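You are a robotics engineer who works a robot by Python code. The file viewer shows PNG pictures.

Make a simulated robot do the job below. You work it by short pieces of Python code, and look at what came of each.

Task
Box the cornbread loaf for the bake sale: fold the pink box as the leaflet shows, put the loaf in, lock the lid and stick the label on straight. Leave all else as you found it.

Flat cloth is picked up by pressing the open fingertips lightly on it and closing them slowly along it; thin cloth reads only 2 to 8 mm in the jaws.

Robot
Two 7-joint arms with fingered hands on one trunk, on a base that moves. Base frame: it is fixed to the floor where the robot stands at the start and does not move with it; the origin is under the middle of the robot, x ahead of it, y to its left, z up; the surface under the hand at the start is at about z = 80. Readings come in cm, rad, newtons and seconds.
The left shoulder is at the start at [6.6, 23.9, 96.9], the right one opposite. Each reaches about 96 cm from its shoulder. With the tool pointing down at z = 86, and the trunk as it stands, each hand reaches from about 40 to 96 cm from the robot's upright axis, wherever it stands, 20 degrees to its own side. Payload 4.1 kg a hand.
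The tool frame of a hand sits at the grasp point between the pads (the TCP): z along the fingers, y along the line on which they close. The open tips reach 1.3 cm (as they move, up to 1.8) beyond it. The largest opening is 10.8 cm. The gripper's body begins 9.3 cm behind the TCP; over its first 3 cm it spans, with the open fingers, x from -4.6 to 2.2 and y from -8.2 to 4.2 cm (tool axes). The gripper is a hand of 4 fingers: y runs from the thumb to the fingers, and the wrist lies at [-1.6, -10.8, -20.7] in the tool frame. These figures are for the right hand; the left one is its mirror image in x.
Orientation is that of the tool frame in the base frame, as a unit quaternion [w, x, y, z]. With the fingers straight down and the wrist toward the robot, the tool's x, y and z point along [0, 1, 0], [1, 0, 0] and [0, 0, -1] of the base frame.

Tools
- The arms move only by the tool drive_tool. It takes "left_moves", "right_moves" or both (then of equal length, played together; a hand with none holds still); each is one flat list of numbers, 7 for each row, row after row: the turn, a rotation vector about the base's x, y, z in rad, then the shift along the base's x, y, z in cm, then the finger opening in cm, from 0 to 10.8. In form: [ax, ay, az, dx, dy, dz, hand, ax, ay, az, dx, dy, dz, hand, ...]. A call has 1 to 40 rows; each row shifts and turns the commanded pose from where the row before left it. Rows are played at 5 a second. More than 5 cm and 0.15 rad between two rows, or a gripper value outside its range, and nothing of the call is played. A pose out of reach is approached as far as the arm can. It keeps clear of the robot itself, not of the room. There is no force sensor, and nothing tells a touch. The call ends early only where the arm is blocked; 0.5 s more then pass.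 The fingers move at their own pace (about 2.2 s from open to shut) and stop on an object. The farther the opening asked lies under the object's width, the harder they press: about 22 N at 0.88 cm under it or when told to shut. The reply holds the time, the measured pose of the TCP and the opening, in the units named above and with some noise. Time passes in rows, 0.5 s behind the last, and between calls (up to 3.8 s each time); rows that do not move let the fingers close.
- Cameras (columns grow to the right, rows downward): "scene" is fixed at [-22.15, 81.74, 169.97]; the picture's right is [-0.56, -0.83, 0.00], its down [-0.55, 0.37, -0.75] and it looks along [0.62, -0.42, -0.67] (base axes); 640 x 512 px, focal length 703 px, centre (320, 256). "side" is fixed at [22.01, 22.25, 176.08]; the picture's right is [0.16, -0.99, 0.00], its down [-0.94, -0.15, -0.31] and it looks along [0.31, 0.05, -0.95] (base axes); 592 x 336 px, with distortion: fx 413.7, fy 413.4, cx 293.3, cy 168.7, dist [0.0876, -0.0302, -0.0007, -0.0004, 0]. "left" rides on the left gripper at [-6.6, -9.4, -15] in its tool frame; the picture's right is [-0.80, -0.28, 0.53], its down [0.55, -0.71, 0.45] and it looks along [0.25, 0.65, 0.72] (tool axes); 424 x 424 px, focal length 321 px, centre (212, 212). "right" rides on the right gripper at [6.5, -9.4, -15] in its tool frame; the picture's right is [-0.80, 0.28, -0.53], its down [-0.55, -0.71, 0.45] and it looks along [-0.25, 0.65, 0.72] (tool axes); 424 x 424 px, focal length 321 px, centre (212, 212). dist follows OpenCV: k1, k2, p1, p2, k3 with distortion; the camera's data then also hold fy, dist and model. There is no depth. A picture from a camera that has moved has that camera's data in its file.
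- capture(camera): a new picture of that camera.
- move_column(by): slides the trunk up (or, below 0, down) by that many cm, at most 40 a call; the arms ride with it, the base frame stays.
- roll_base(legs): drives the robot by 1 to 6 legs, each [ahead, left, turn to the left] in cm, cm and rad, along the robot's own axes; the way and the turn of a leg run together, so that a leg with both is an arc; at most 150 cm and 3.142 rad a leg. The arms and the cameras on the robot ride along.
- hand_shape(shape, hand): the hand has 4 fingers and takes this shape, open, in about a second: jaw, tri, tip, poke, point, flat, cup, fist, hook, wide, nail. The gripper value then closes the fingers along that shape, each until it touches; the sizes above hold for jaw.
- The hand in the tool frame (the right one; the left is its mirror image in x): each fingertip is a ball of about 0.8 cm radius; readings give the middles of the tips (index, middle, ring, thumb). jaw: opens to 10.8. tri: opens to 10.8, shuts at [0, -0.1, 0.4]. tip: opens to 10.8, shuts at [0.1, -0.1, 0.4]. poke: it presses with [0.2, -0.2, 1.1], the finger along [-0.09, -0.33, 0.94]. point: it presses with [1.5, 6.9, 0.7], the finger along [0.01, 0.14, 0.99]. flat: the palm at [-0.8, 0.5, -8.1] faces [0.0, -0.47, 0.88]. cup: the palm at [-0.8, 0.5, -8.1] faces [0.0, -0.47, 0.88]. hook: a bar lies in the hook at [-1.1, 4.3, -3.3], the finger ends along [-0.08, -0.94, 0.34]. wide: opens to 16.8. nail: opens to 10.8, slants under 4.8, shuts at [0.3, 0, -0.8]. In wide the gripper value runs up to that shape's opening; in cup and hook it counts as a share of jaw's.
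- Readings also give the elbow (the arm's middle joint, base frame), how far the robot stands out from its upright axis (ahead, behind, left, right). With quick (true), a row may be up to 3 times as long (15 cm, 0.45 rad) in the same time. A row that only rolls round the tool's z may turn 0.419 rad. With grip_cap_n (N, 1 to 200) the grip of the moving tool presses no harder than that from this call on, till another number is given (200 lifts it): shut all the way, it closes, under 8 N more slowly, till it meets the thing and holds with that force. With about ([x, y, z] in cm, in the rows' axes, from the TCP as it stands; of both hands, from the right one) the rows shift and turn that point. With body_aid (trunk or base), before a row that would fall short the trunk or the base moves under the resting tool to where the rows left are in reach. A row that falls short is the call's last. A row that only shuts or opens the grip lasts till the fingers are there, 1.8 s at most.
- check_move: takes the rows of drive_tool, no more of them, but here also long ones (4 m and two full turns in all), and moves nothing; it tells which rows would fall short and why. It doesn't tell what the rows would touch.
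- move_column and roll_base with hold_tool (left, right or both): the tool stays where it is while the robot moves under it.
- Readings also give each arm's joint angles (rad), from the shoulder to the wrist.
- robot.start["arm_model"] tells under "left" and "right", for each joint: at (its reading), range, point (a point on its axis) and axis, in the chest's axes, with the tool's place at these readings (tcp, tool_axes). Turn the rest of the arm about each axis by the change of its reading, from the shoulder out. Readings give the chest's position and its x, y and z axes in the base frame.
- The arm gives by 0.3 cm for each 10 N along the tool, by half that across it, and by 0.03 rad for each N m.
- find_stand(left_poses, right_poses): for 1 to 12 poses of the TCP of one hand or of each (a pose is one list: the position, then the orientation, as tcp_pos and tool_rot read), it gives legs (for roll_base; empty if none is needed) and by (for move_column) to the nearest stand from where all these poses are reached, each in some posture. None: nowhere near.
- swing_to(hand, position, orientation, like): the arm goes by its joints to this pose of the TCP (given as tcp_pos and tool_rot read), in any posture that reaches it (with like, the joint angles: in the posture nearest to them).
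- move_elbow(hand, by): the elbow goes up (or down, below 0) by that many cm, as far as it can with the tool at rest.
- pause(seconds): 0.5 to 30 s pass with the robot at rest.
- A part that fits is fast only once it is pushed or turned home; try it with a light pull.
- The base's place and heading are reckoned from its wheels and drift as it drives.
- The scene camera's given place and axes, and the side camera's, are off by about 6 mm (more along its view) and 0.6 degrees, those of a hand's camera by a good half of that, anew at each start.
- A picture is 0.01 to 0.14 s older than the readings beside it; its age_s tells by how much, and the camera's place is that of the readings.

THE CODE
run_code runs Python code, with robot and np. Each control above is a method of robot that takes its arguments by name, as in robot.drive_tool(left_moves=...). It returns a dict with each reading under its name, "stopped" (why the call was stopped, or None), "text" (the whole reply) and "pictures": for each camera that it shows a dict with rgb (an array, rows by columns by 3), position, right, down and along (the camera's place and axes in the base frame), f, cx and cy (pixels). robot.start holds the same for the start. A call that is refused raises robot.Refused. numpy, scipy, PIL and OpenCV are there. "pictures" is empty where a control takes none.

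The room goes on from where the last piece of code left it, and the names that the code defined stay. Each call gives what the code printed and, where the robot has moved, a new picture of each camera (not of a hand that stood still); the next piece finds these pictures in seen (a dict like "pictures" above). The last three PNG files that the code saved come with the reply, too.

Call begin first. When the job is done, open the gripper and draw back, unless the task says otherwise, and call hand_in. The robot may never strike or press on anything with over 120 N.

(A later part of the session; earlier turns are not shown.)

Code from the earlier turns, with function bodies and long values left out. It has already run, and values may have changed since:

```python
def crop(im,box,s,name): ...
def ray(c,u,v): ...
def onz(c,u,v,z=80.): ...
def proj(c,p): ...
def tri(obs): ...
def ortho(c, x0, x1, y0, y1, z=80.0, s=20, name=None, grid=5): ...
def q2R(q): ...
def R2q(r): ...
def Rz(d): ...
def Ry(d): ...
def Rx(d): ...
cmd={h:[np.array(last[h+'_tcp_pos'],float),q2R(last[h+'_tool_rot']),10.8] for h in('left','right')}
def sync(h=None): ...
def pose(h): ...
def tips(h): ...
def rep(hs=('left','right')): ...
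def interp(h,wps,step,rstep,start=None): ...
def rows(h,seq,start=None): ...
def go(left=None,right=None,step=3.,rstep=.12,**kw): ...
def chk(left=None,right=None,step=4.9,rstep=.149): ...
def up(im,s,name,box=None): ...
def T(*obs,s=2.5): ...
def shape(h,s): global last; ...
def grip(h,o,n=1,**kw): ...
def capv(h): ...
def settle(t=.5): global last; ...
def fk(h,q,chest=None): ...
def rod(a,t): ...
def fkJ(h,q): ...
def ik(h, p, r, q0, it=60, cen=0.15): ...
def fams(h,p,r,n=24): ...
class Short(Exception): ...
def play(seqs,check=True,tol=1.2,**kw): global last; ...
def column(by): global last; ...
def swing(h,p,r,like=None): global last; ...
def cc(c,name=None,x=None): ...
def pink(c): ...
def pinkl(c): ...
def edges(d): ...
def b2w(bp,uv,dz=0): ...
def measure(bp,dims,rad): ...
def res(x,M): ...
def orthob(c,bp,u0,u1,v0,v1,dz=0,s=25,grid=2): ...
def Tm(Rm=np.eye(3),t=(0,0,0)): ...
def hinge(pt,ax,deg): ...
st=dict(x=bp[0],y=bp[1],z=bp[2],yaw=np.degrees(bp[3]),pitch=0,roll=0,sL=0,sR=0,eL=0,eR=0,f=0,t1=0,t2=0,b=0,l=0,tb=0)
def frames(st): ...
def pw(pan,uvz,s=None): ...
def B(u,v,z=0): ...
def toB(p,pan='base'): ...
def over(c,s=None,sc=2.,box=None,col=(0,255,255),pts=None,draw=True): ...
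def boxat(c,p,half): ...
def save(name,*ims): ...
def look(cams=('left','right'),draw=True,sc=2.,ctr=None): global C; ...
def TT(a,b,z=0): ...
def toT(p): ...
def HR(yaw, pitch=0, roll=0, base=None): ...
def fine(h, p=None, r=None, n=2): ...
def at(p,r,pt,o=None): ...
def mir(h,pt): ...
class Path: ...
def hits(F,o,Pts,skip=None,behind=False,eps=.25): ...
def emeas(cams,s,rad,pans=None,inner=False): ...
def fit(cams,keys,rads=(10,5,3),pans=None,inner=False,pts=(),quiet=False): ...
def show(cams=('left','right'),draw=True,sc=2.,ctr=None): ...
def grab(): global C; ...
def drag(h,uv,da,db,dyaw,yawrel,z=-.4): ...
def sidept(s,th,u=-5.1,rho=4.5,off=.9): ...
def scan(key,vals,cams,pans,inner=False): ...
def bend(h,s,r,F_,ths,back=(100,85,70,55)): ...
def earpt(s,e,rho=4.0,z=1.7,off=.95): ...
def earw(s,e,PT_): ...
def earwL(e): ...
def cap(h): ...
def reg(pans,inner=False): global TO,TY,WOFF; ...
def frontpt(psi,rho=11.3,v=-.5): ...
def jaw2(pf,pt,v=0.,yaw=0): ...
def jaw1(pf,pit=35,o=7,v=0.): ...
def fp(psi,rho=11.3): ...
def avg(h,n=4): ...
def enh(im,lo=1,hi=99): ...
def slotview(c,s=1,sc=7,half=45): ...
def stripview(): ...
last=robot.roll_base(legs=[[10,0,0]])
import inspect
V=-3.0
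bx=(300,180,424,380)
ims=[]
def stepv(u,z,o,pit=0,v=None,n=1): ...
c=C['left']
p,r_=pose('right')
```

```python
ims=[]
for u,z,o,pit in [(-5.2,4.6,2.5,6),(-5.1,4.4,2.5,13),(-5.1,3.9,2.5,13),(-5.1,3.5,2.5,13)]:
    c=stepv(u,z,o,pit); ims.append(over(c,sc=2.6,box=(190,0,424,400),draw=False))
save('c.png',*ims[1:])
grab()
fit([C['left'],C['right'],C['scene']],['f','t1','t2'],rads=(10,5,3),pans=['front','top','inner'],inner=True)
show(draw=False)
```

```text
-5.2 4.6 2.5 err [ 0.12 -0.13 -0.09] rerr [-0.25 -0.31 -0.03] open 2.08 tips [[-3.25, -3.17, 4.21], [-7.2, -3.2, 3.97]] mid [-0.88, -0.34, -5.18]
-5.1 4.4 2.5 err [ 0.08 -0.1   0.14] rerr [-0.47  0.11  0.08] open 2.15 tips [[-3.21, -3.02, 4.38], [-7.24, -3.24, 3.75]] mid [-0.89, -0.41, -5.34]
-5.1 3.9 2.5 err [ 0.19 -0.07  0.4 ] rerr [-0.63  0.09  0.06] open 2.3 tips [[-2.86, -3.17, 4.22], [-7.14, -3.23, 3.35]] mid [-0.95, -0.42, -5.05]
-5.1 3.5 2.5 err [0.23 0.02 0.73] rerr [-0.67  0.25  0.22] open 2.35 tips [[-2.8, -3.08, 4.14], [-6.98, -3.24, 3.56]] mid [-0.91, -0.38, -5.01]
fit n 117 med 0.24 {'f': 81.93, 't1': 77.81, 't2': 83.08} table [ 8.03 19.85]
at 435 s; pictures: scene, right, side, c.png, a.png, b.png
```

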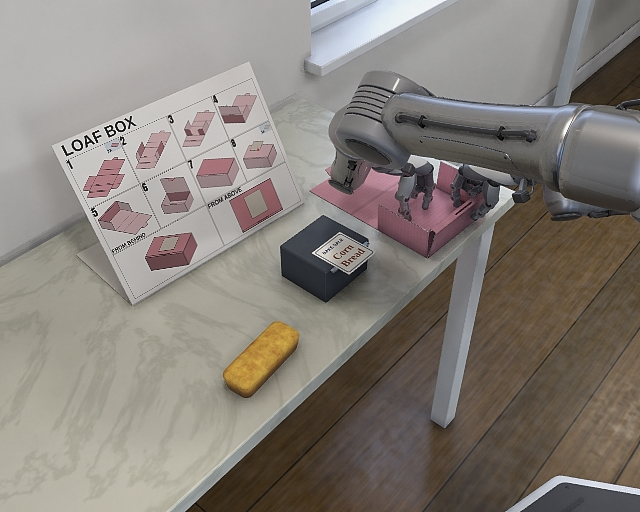

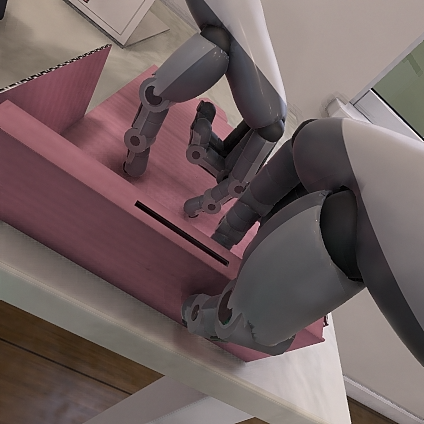

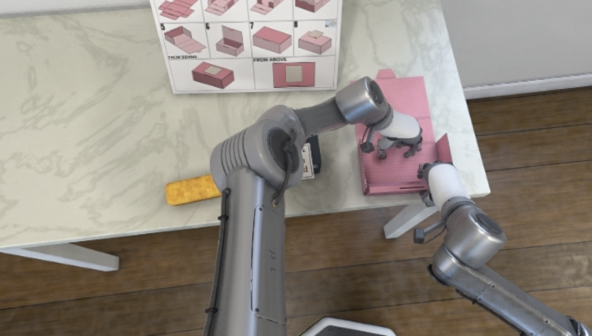

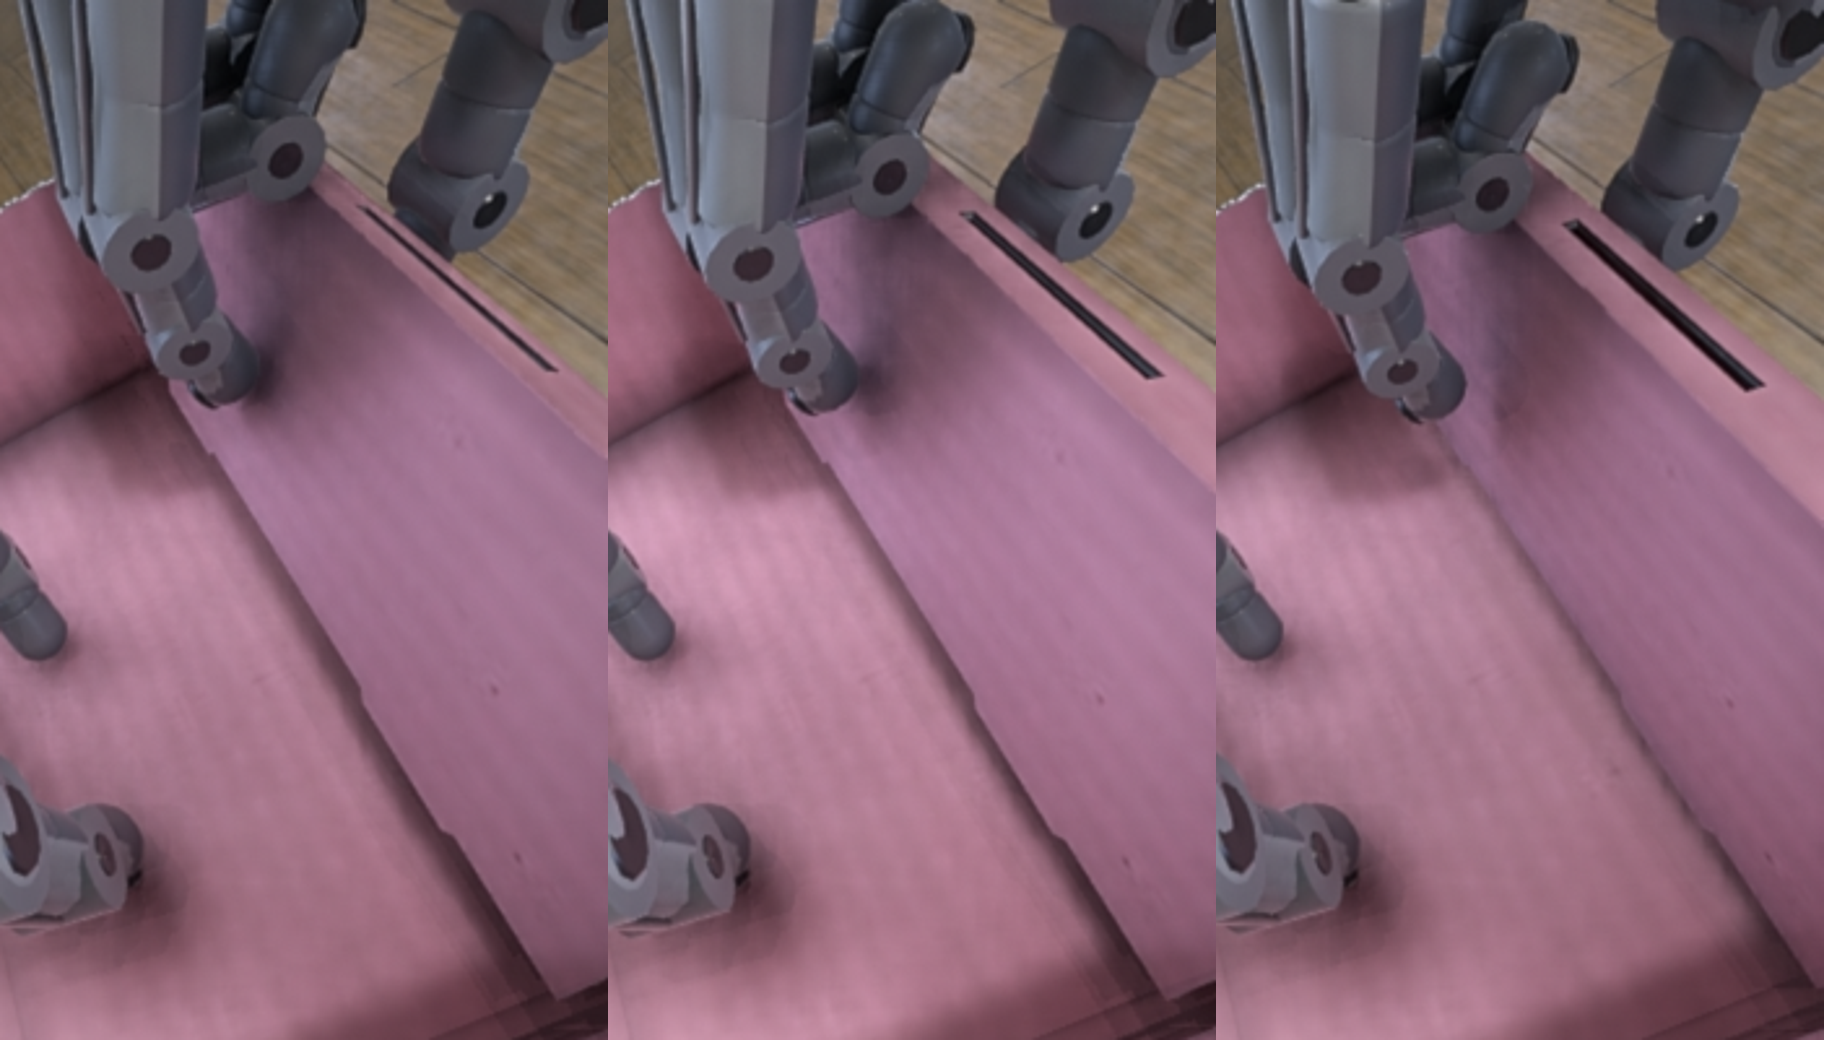

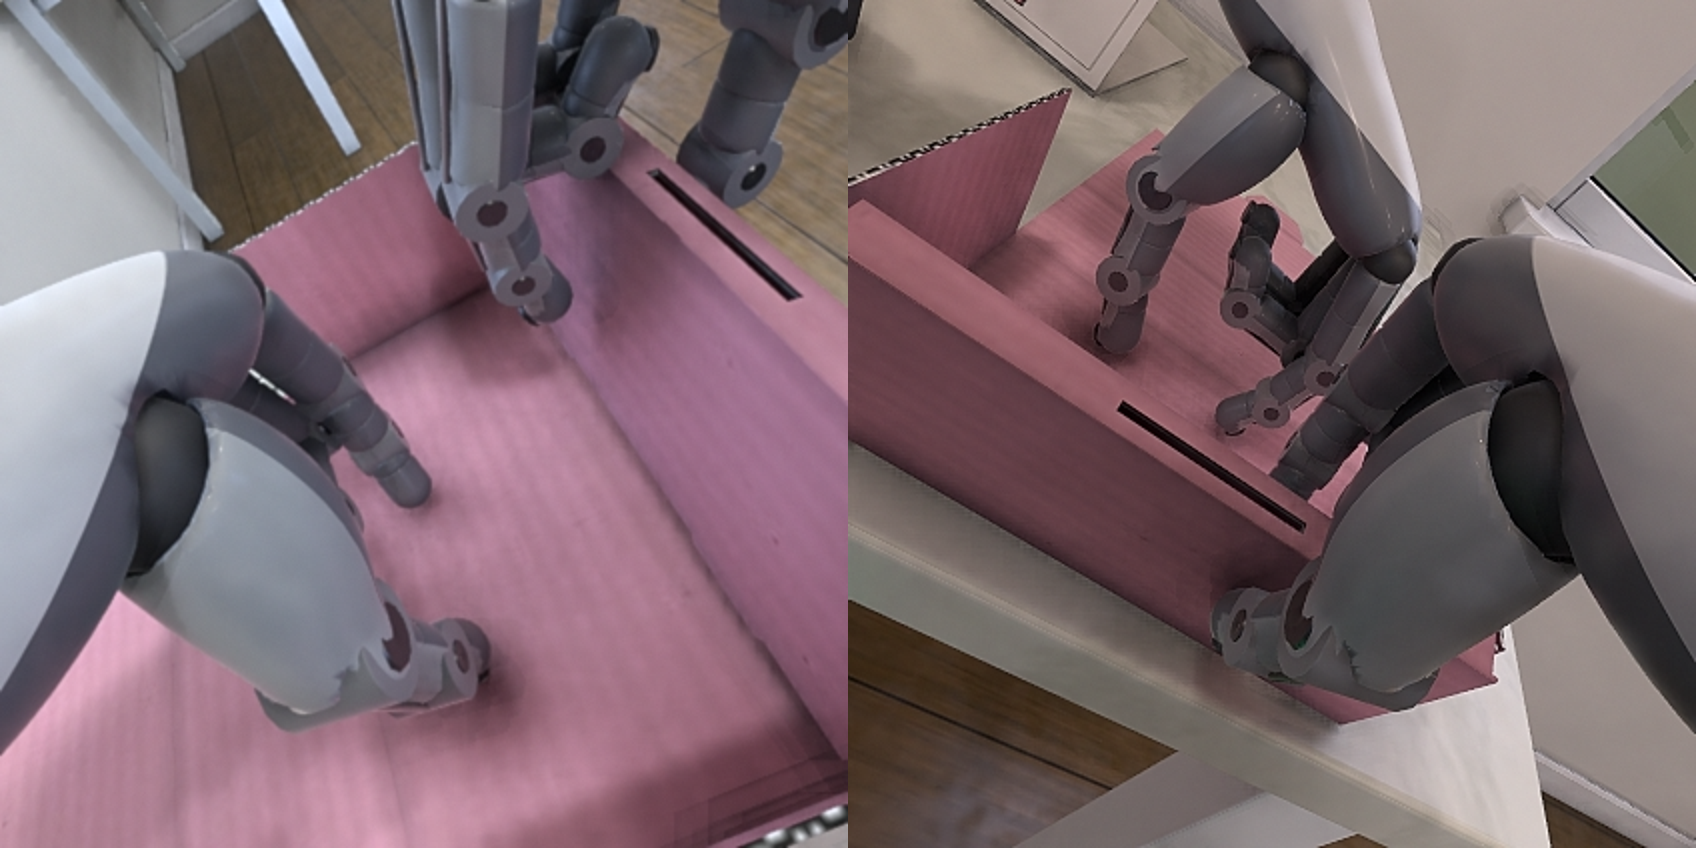

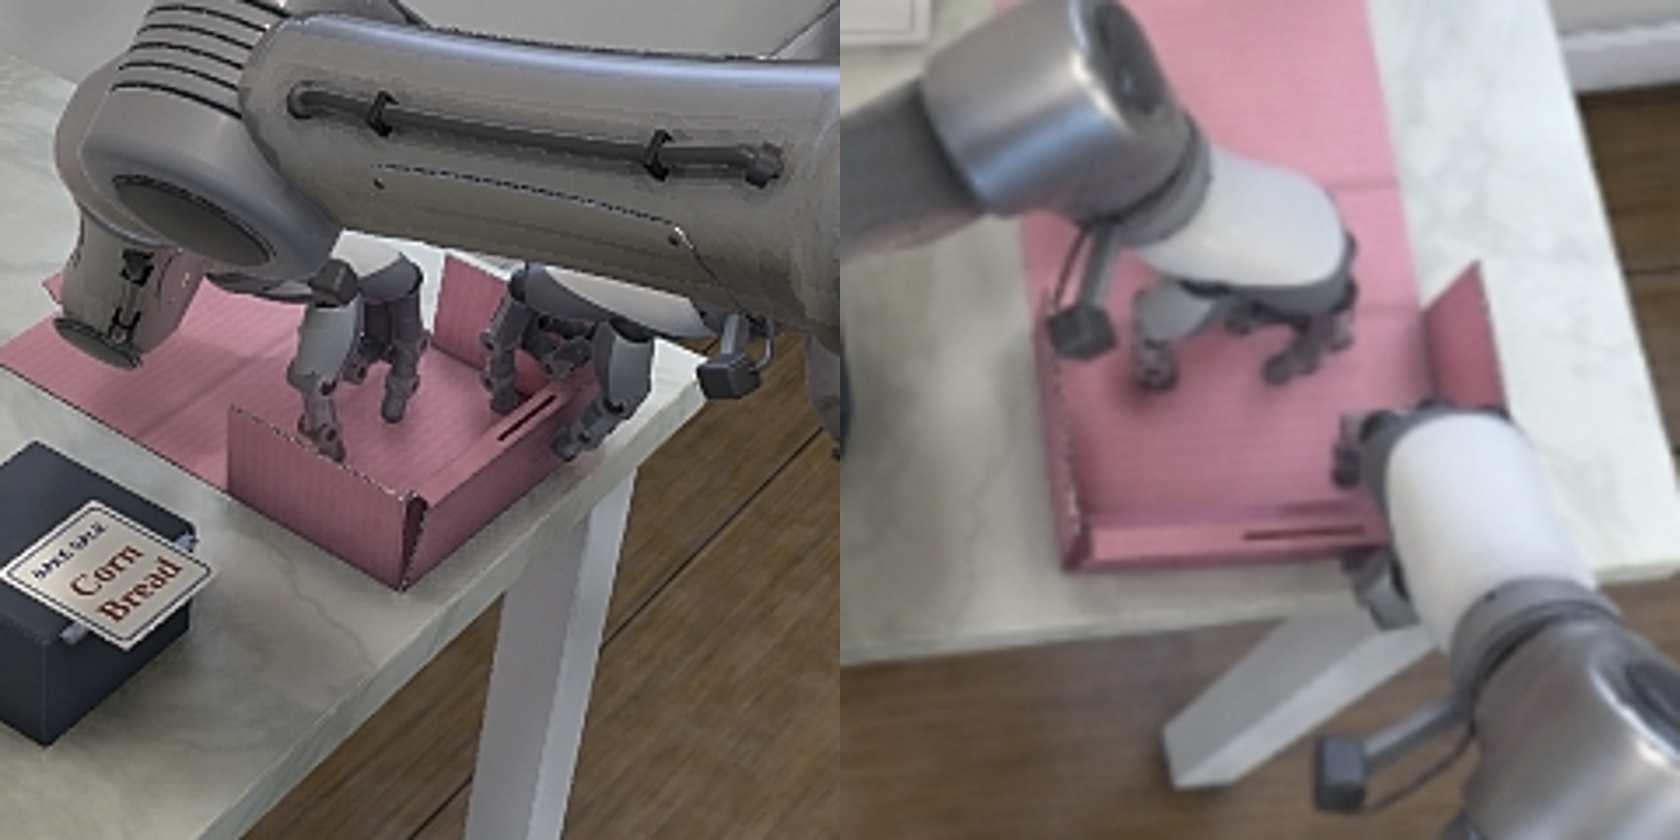

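```python
ims=[];zs=[]
for u,z,o,pit in [(-5.1,3.35,2.1,13),(-5.2,3.3,1.7,13),(-5.3,3.25,1.3,13)]:
    c=stepv(u,z,o,pit,n=2); ims.append(over(c,sc=2.6,box=(190,0,424,400),draw=False)); zs.append(enh(over(c,sc=5,box=bx,draw=False)))
grab()
fit([C['left'],C['right'],C['scene']],['f','t1','t2'],rads=(10,5,3),pans=['front','top','inner'],inner=True)
show(draw=False,cams=())
save('c.png',*ims); save('a.png',*zs)
```

```text
-5.1 3.35 2.1 err [ 0.1  -0.03  0.79] rerr [-0.65  0.25  0.06] open 1.9 tips [[-3.16, -3.04, 4.0], [-7.14, -3.2, 3.3]] mid [-0.93, -0.36, -5.23]
-5.2 3.3 1.7 err [ 0.17 -0.04  0.86] rerr [-0.8   0.48  0.38] open 1.53 tips [[-3.41, -3.05, 3.98], [-7.08, -3.23, 3.27]] mid [-0.86, -0.4, -5.09]
-5.3 3.25 1.3 err [ 0.02 -0.16  0.52] rerr [-0.22  0.06  0.11] open 1.53 tips [[-4.53, -2.99, 3.75], [-6.93, -3.14, 3.02]] mid [-1.03, 0.03, -5.83]
fit n 108 med 0.49 {'f': 84.49, 't1': 79.47, 't2': 157.31} table [ 8.03 19.85]
at 440 s; pictures: scene, right, side, b.png, c.png, a.png
```

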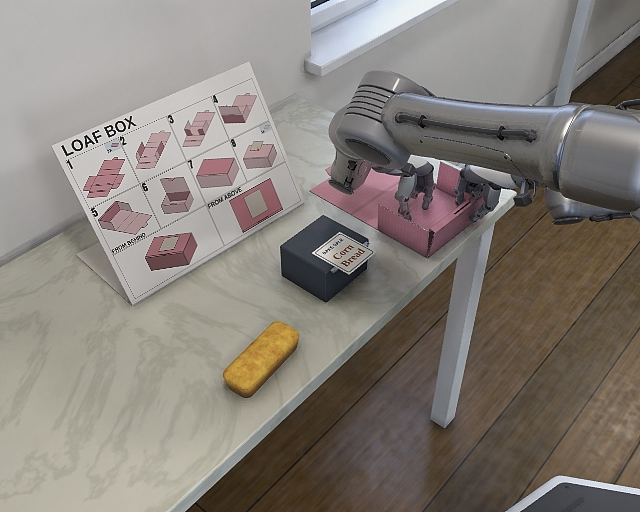

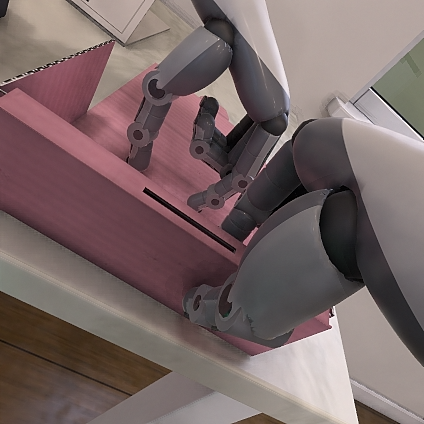

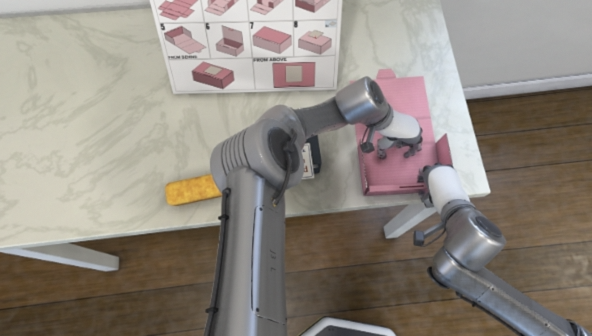

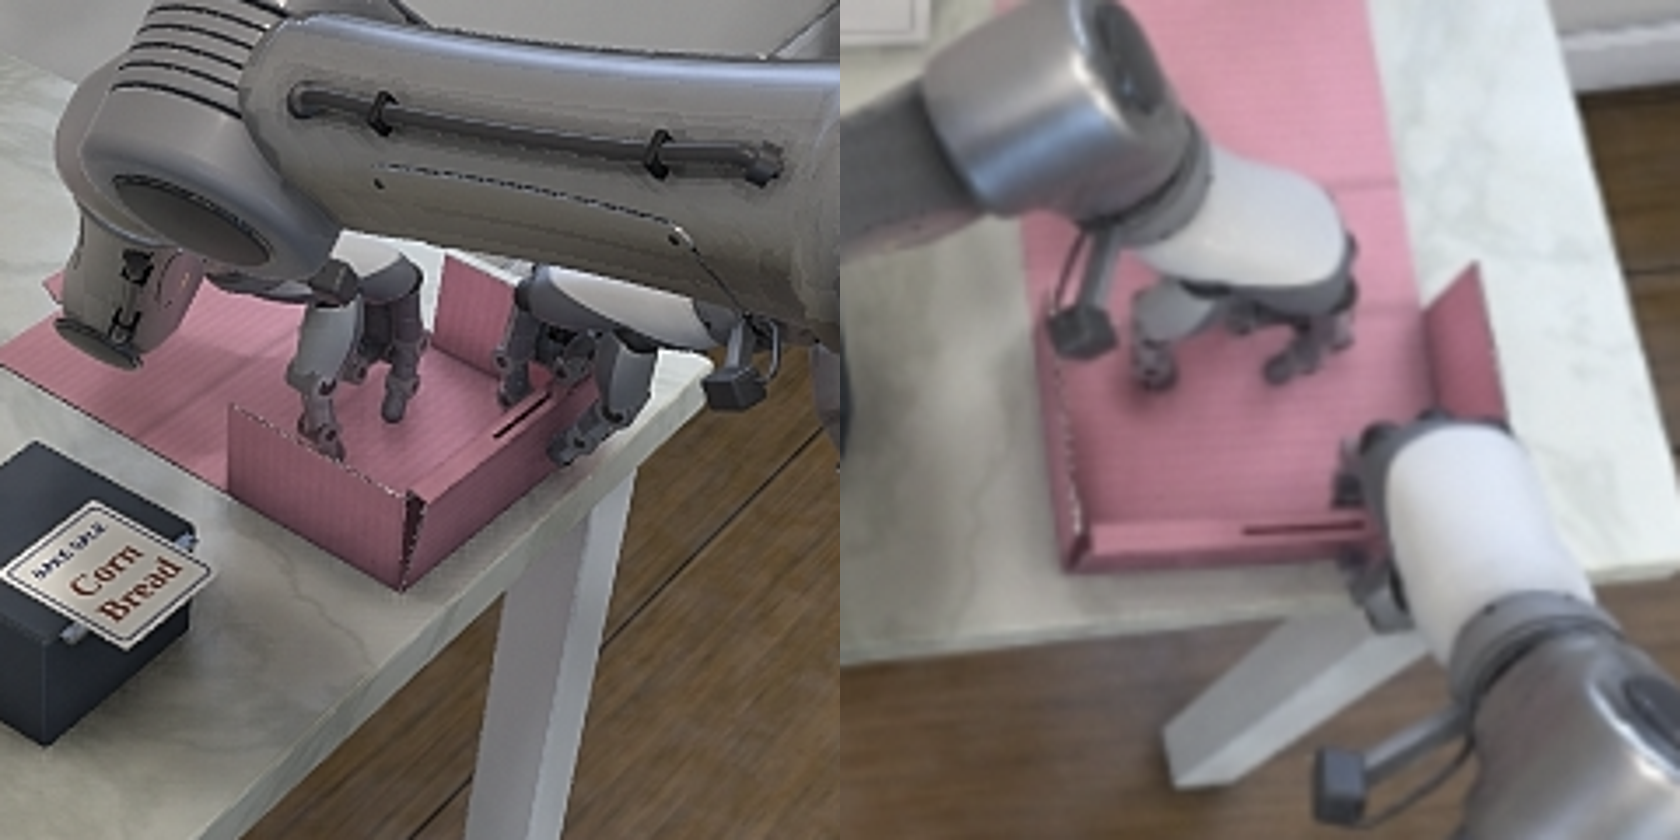

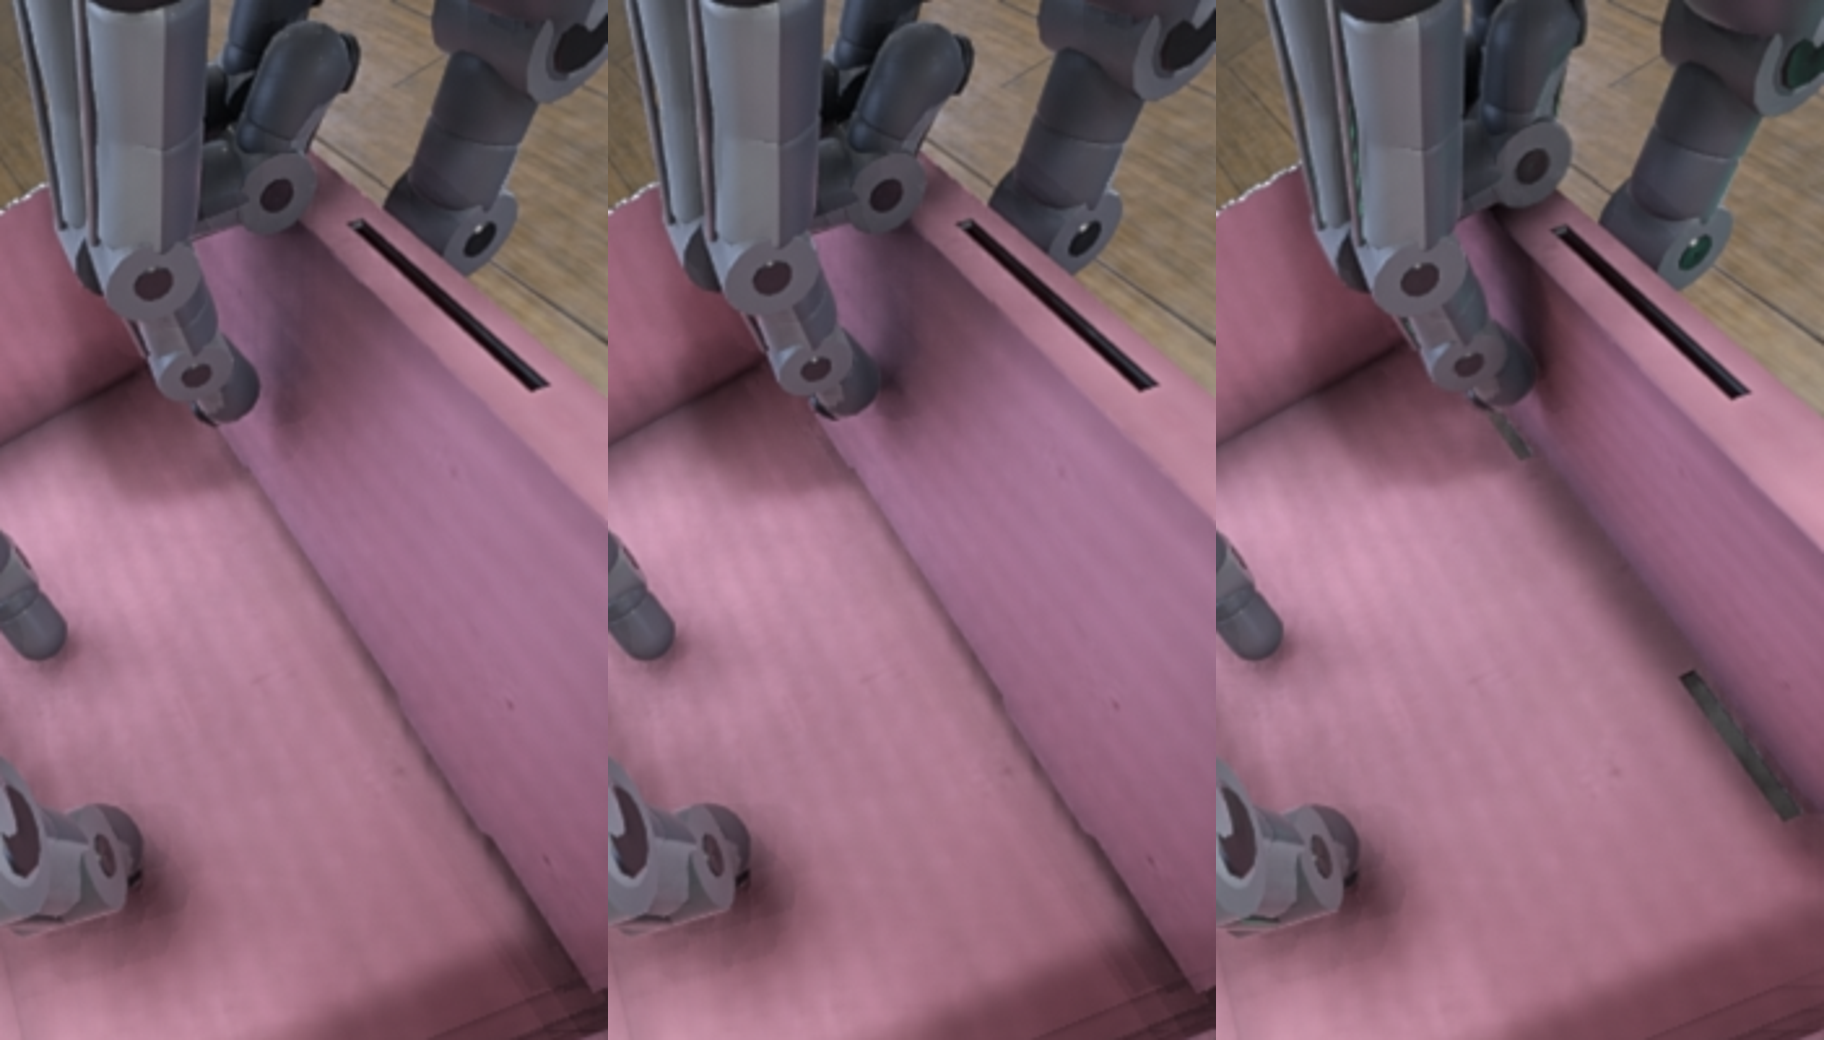

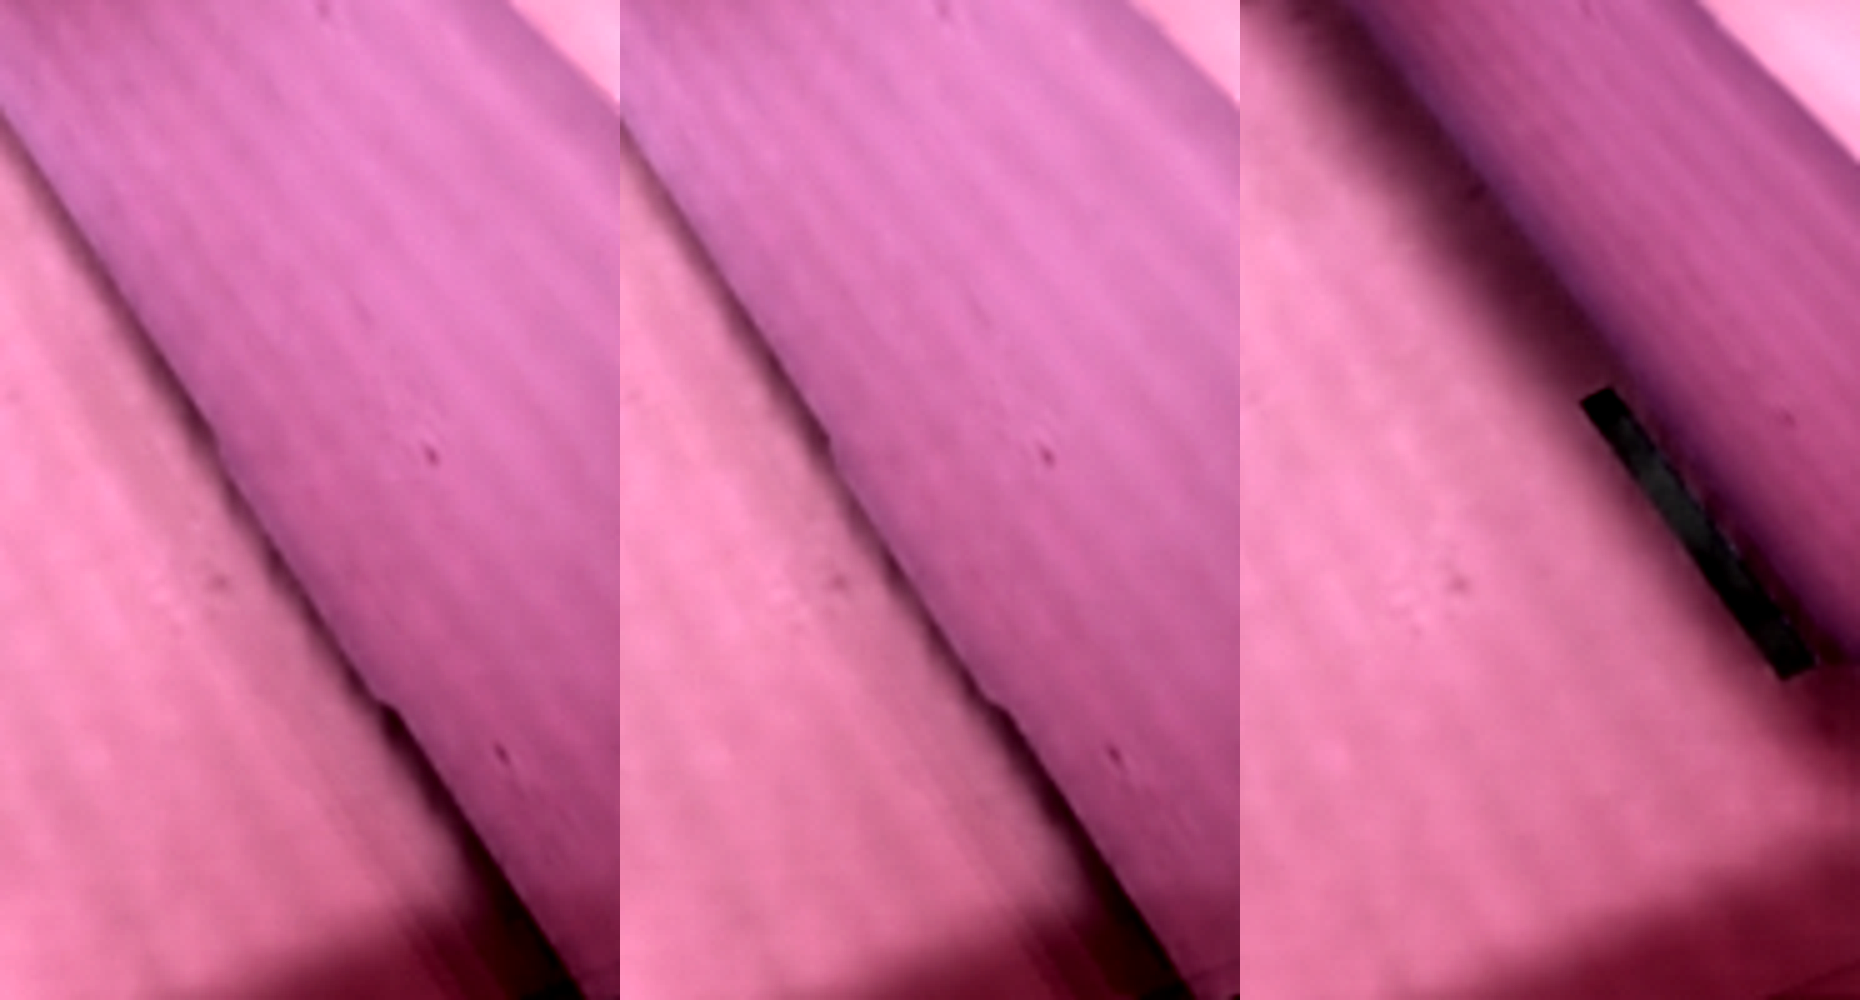

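```python
ims=[];zs=[]
for u,z,o,pit in [(-5.3,3.25,1.65,13)]:
    c=stepv(u,z,o,pit,n=2); ims.append(over(c,sc=2.6,box=(190,0,424,400),draw=False)); zs.append(enh(over(c,sc=5,box=bx,draw=False)))
grab()
st.update(f=87,t1=88,t2=92)
show(draw=False,cams=())
save('c.png',*ims,*zs)
```

```text
-5.3 3.25 1.65 err [ 0.1  -0.09  0.46] rerr [-0.2  -0.11  0.03] open 1.7 tips [[-4.25, -2.9, 3.62], [-7.09, -3.23, 2.97]] mid [-0.87, -0.19, -6.04]
at 441 s; pictures: scene, side, b.png, c.png
```

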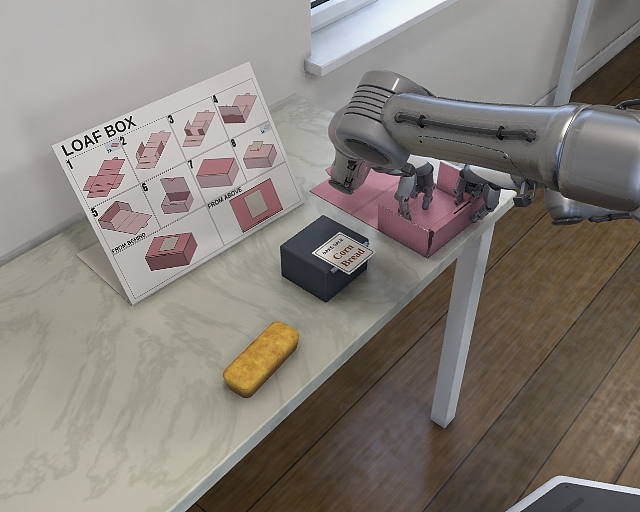

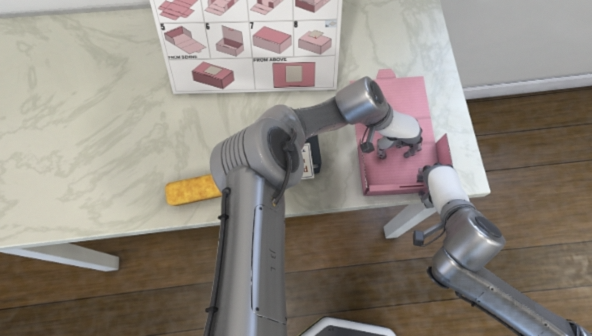

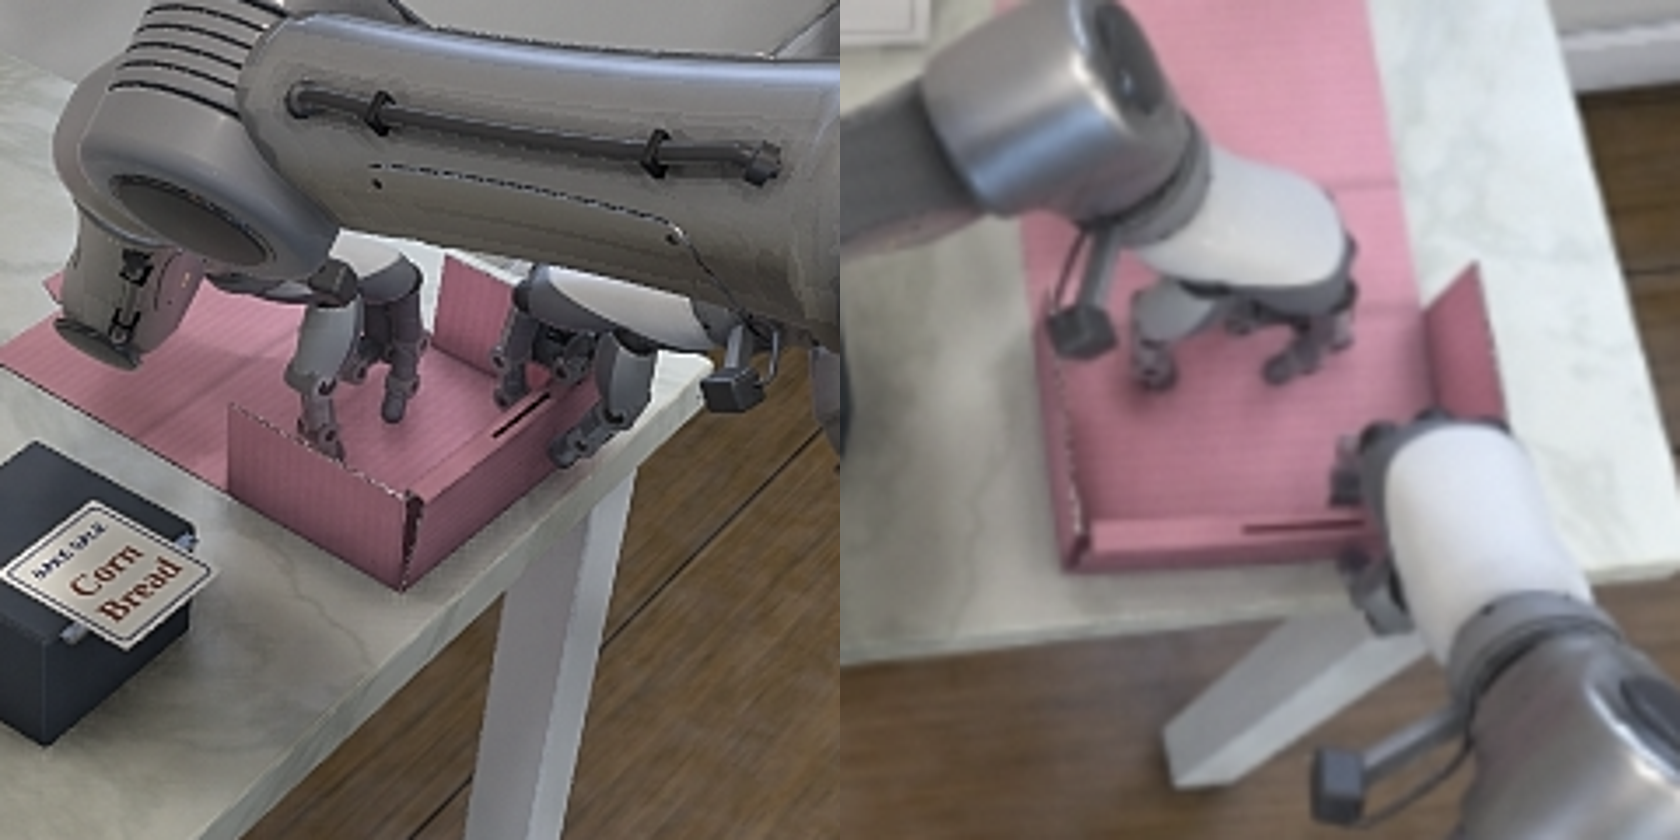

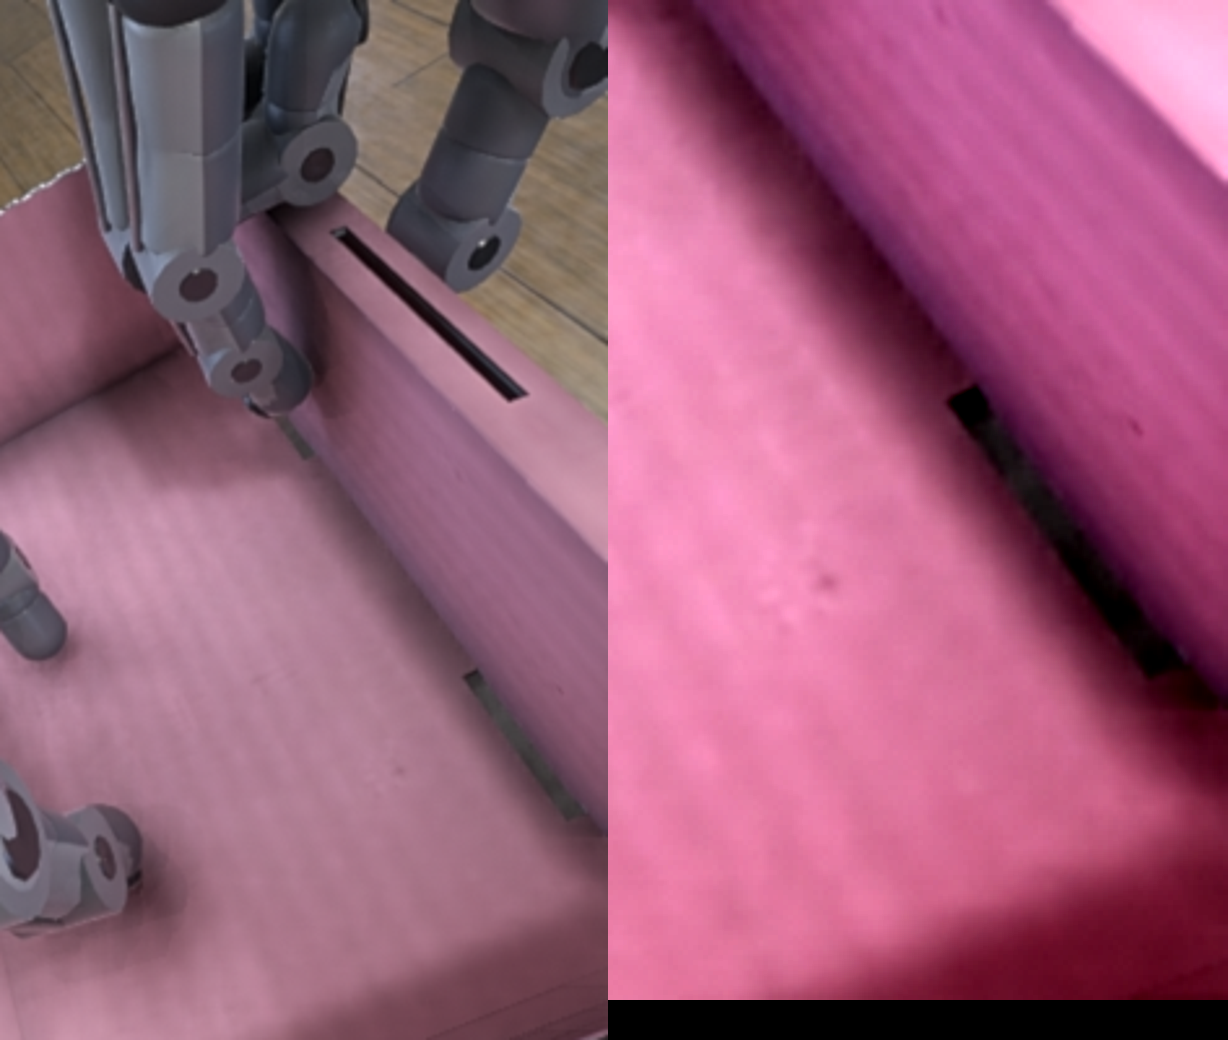

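```python
ims=[];zs=[]
for u,z,o,pit in [(-5.3,3.15,1.97,13)]:
    c=stepv(u,z,o,pit,n=2); ims.append(over(c,sc=2.6,box=(190,0,424,400),draw=False)); zs.append(enh(over(c,sc=5,box=bx,draw=False)))
grab()
show(draw=False,cams=())
save('c.png',*ims,*zs,slotview(c,1,10,35))
```

```text
-5.3 3.15 1.97 err [ 0.09 -0.08  0.6 ] rerr [-0.16 -0.43  0.03] open 1.84 tips [[-4.2, -2.92, 3.76], [-7.09, -3.22, 3.0]] mid [-0.86, -0.26, -5.89]
at 443 s; pictures: scene, side, b.png, c.png
```

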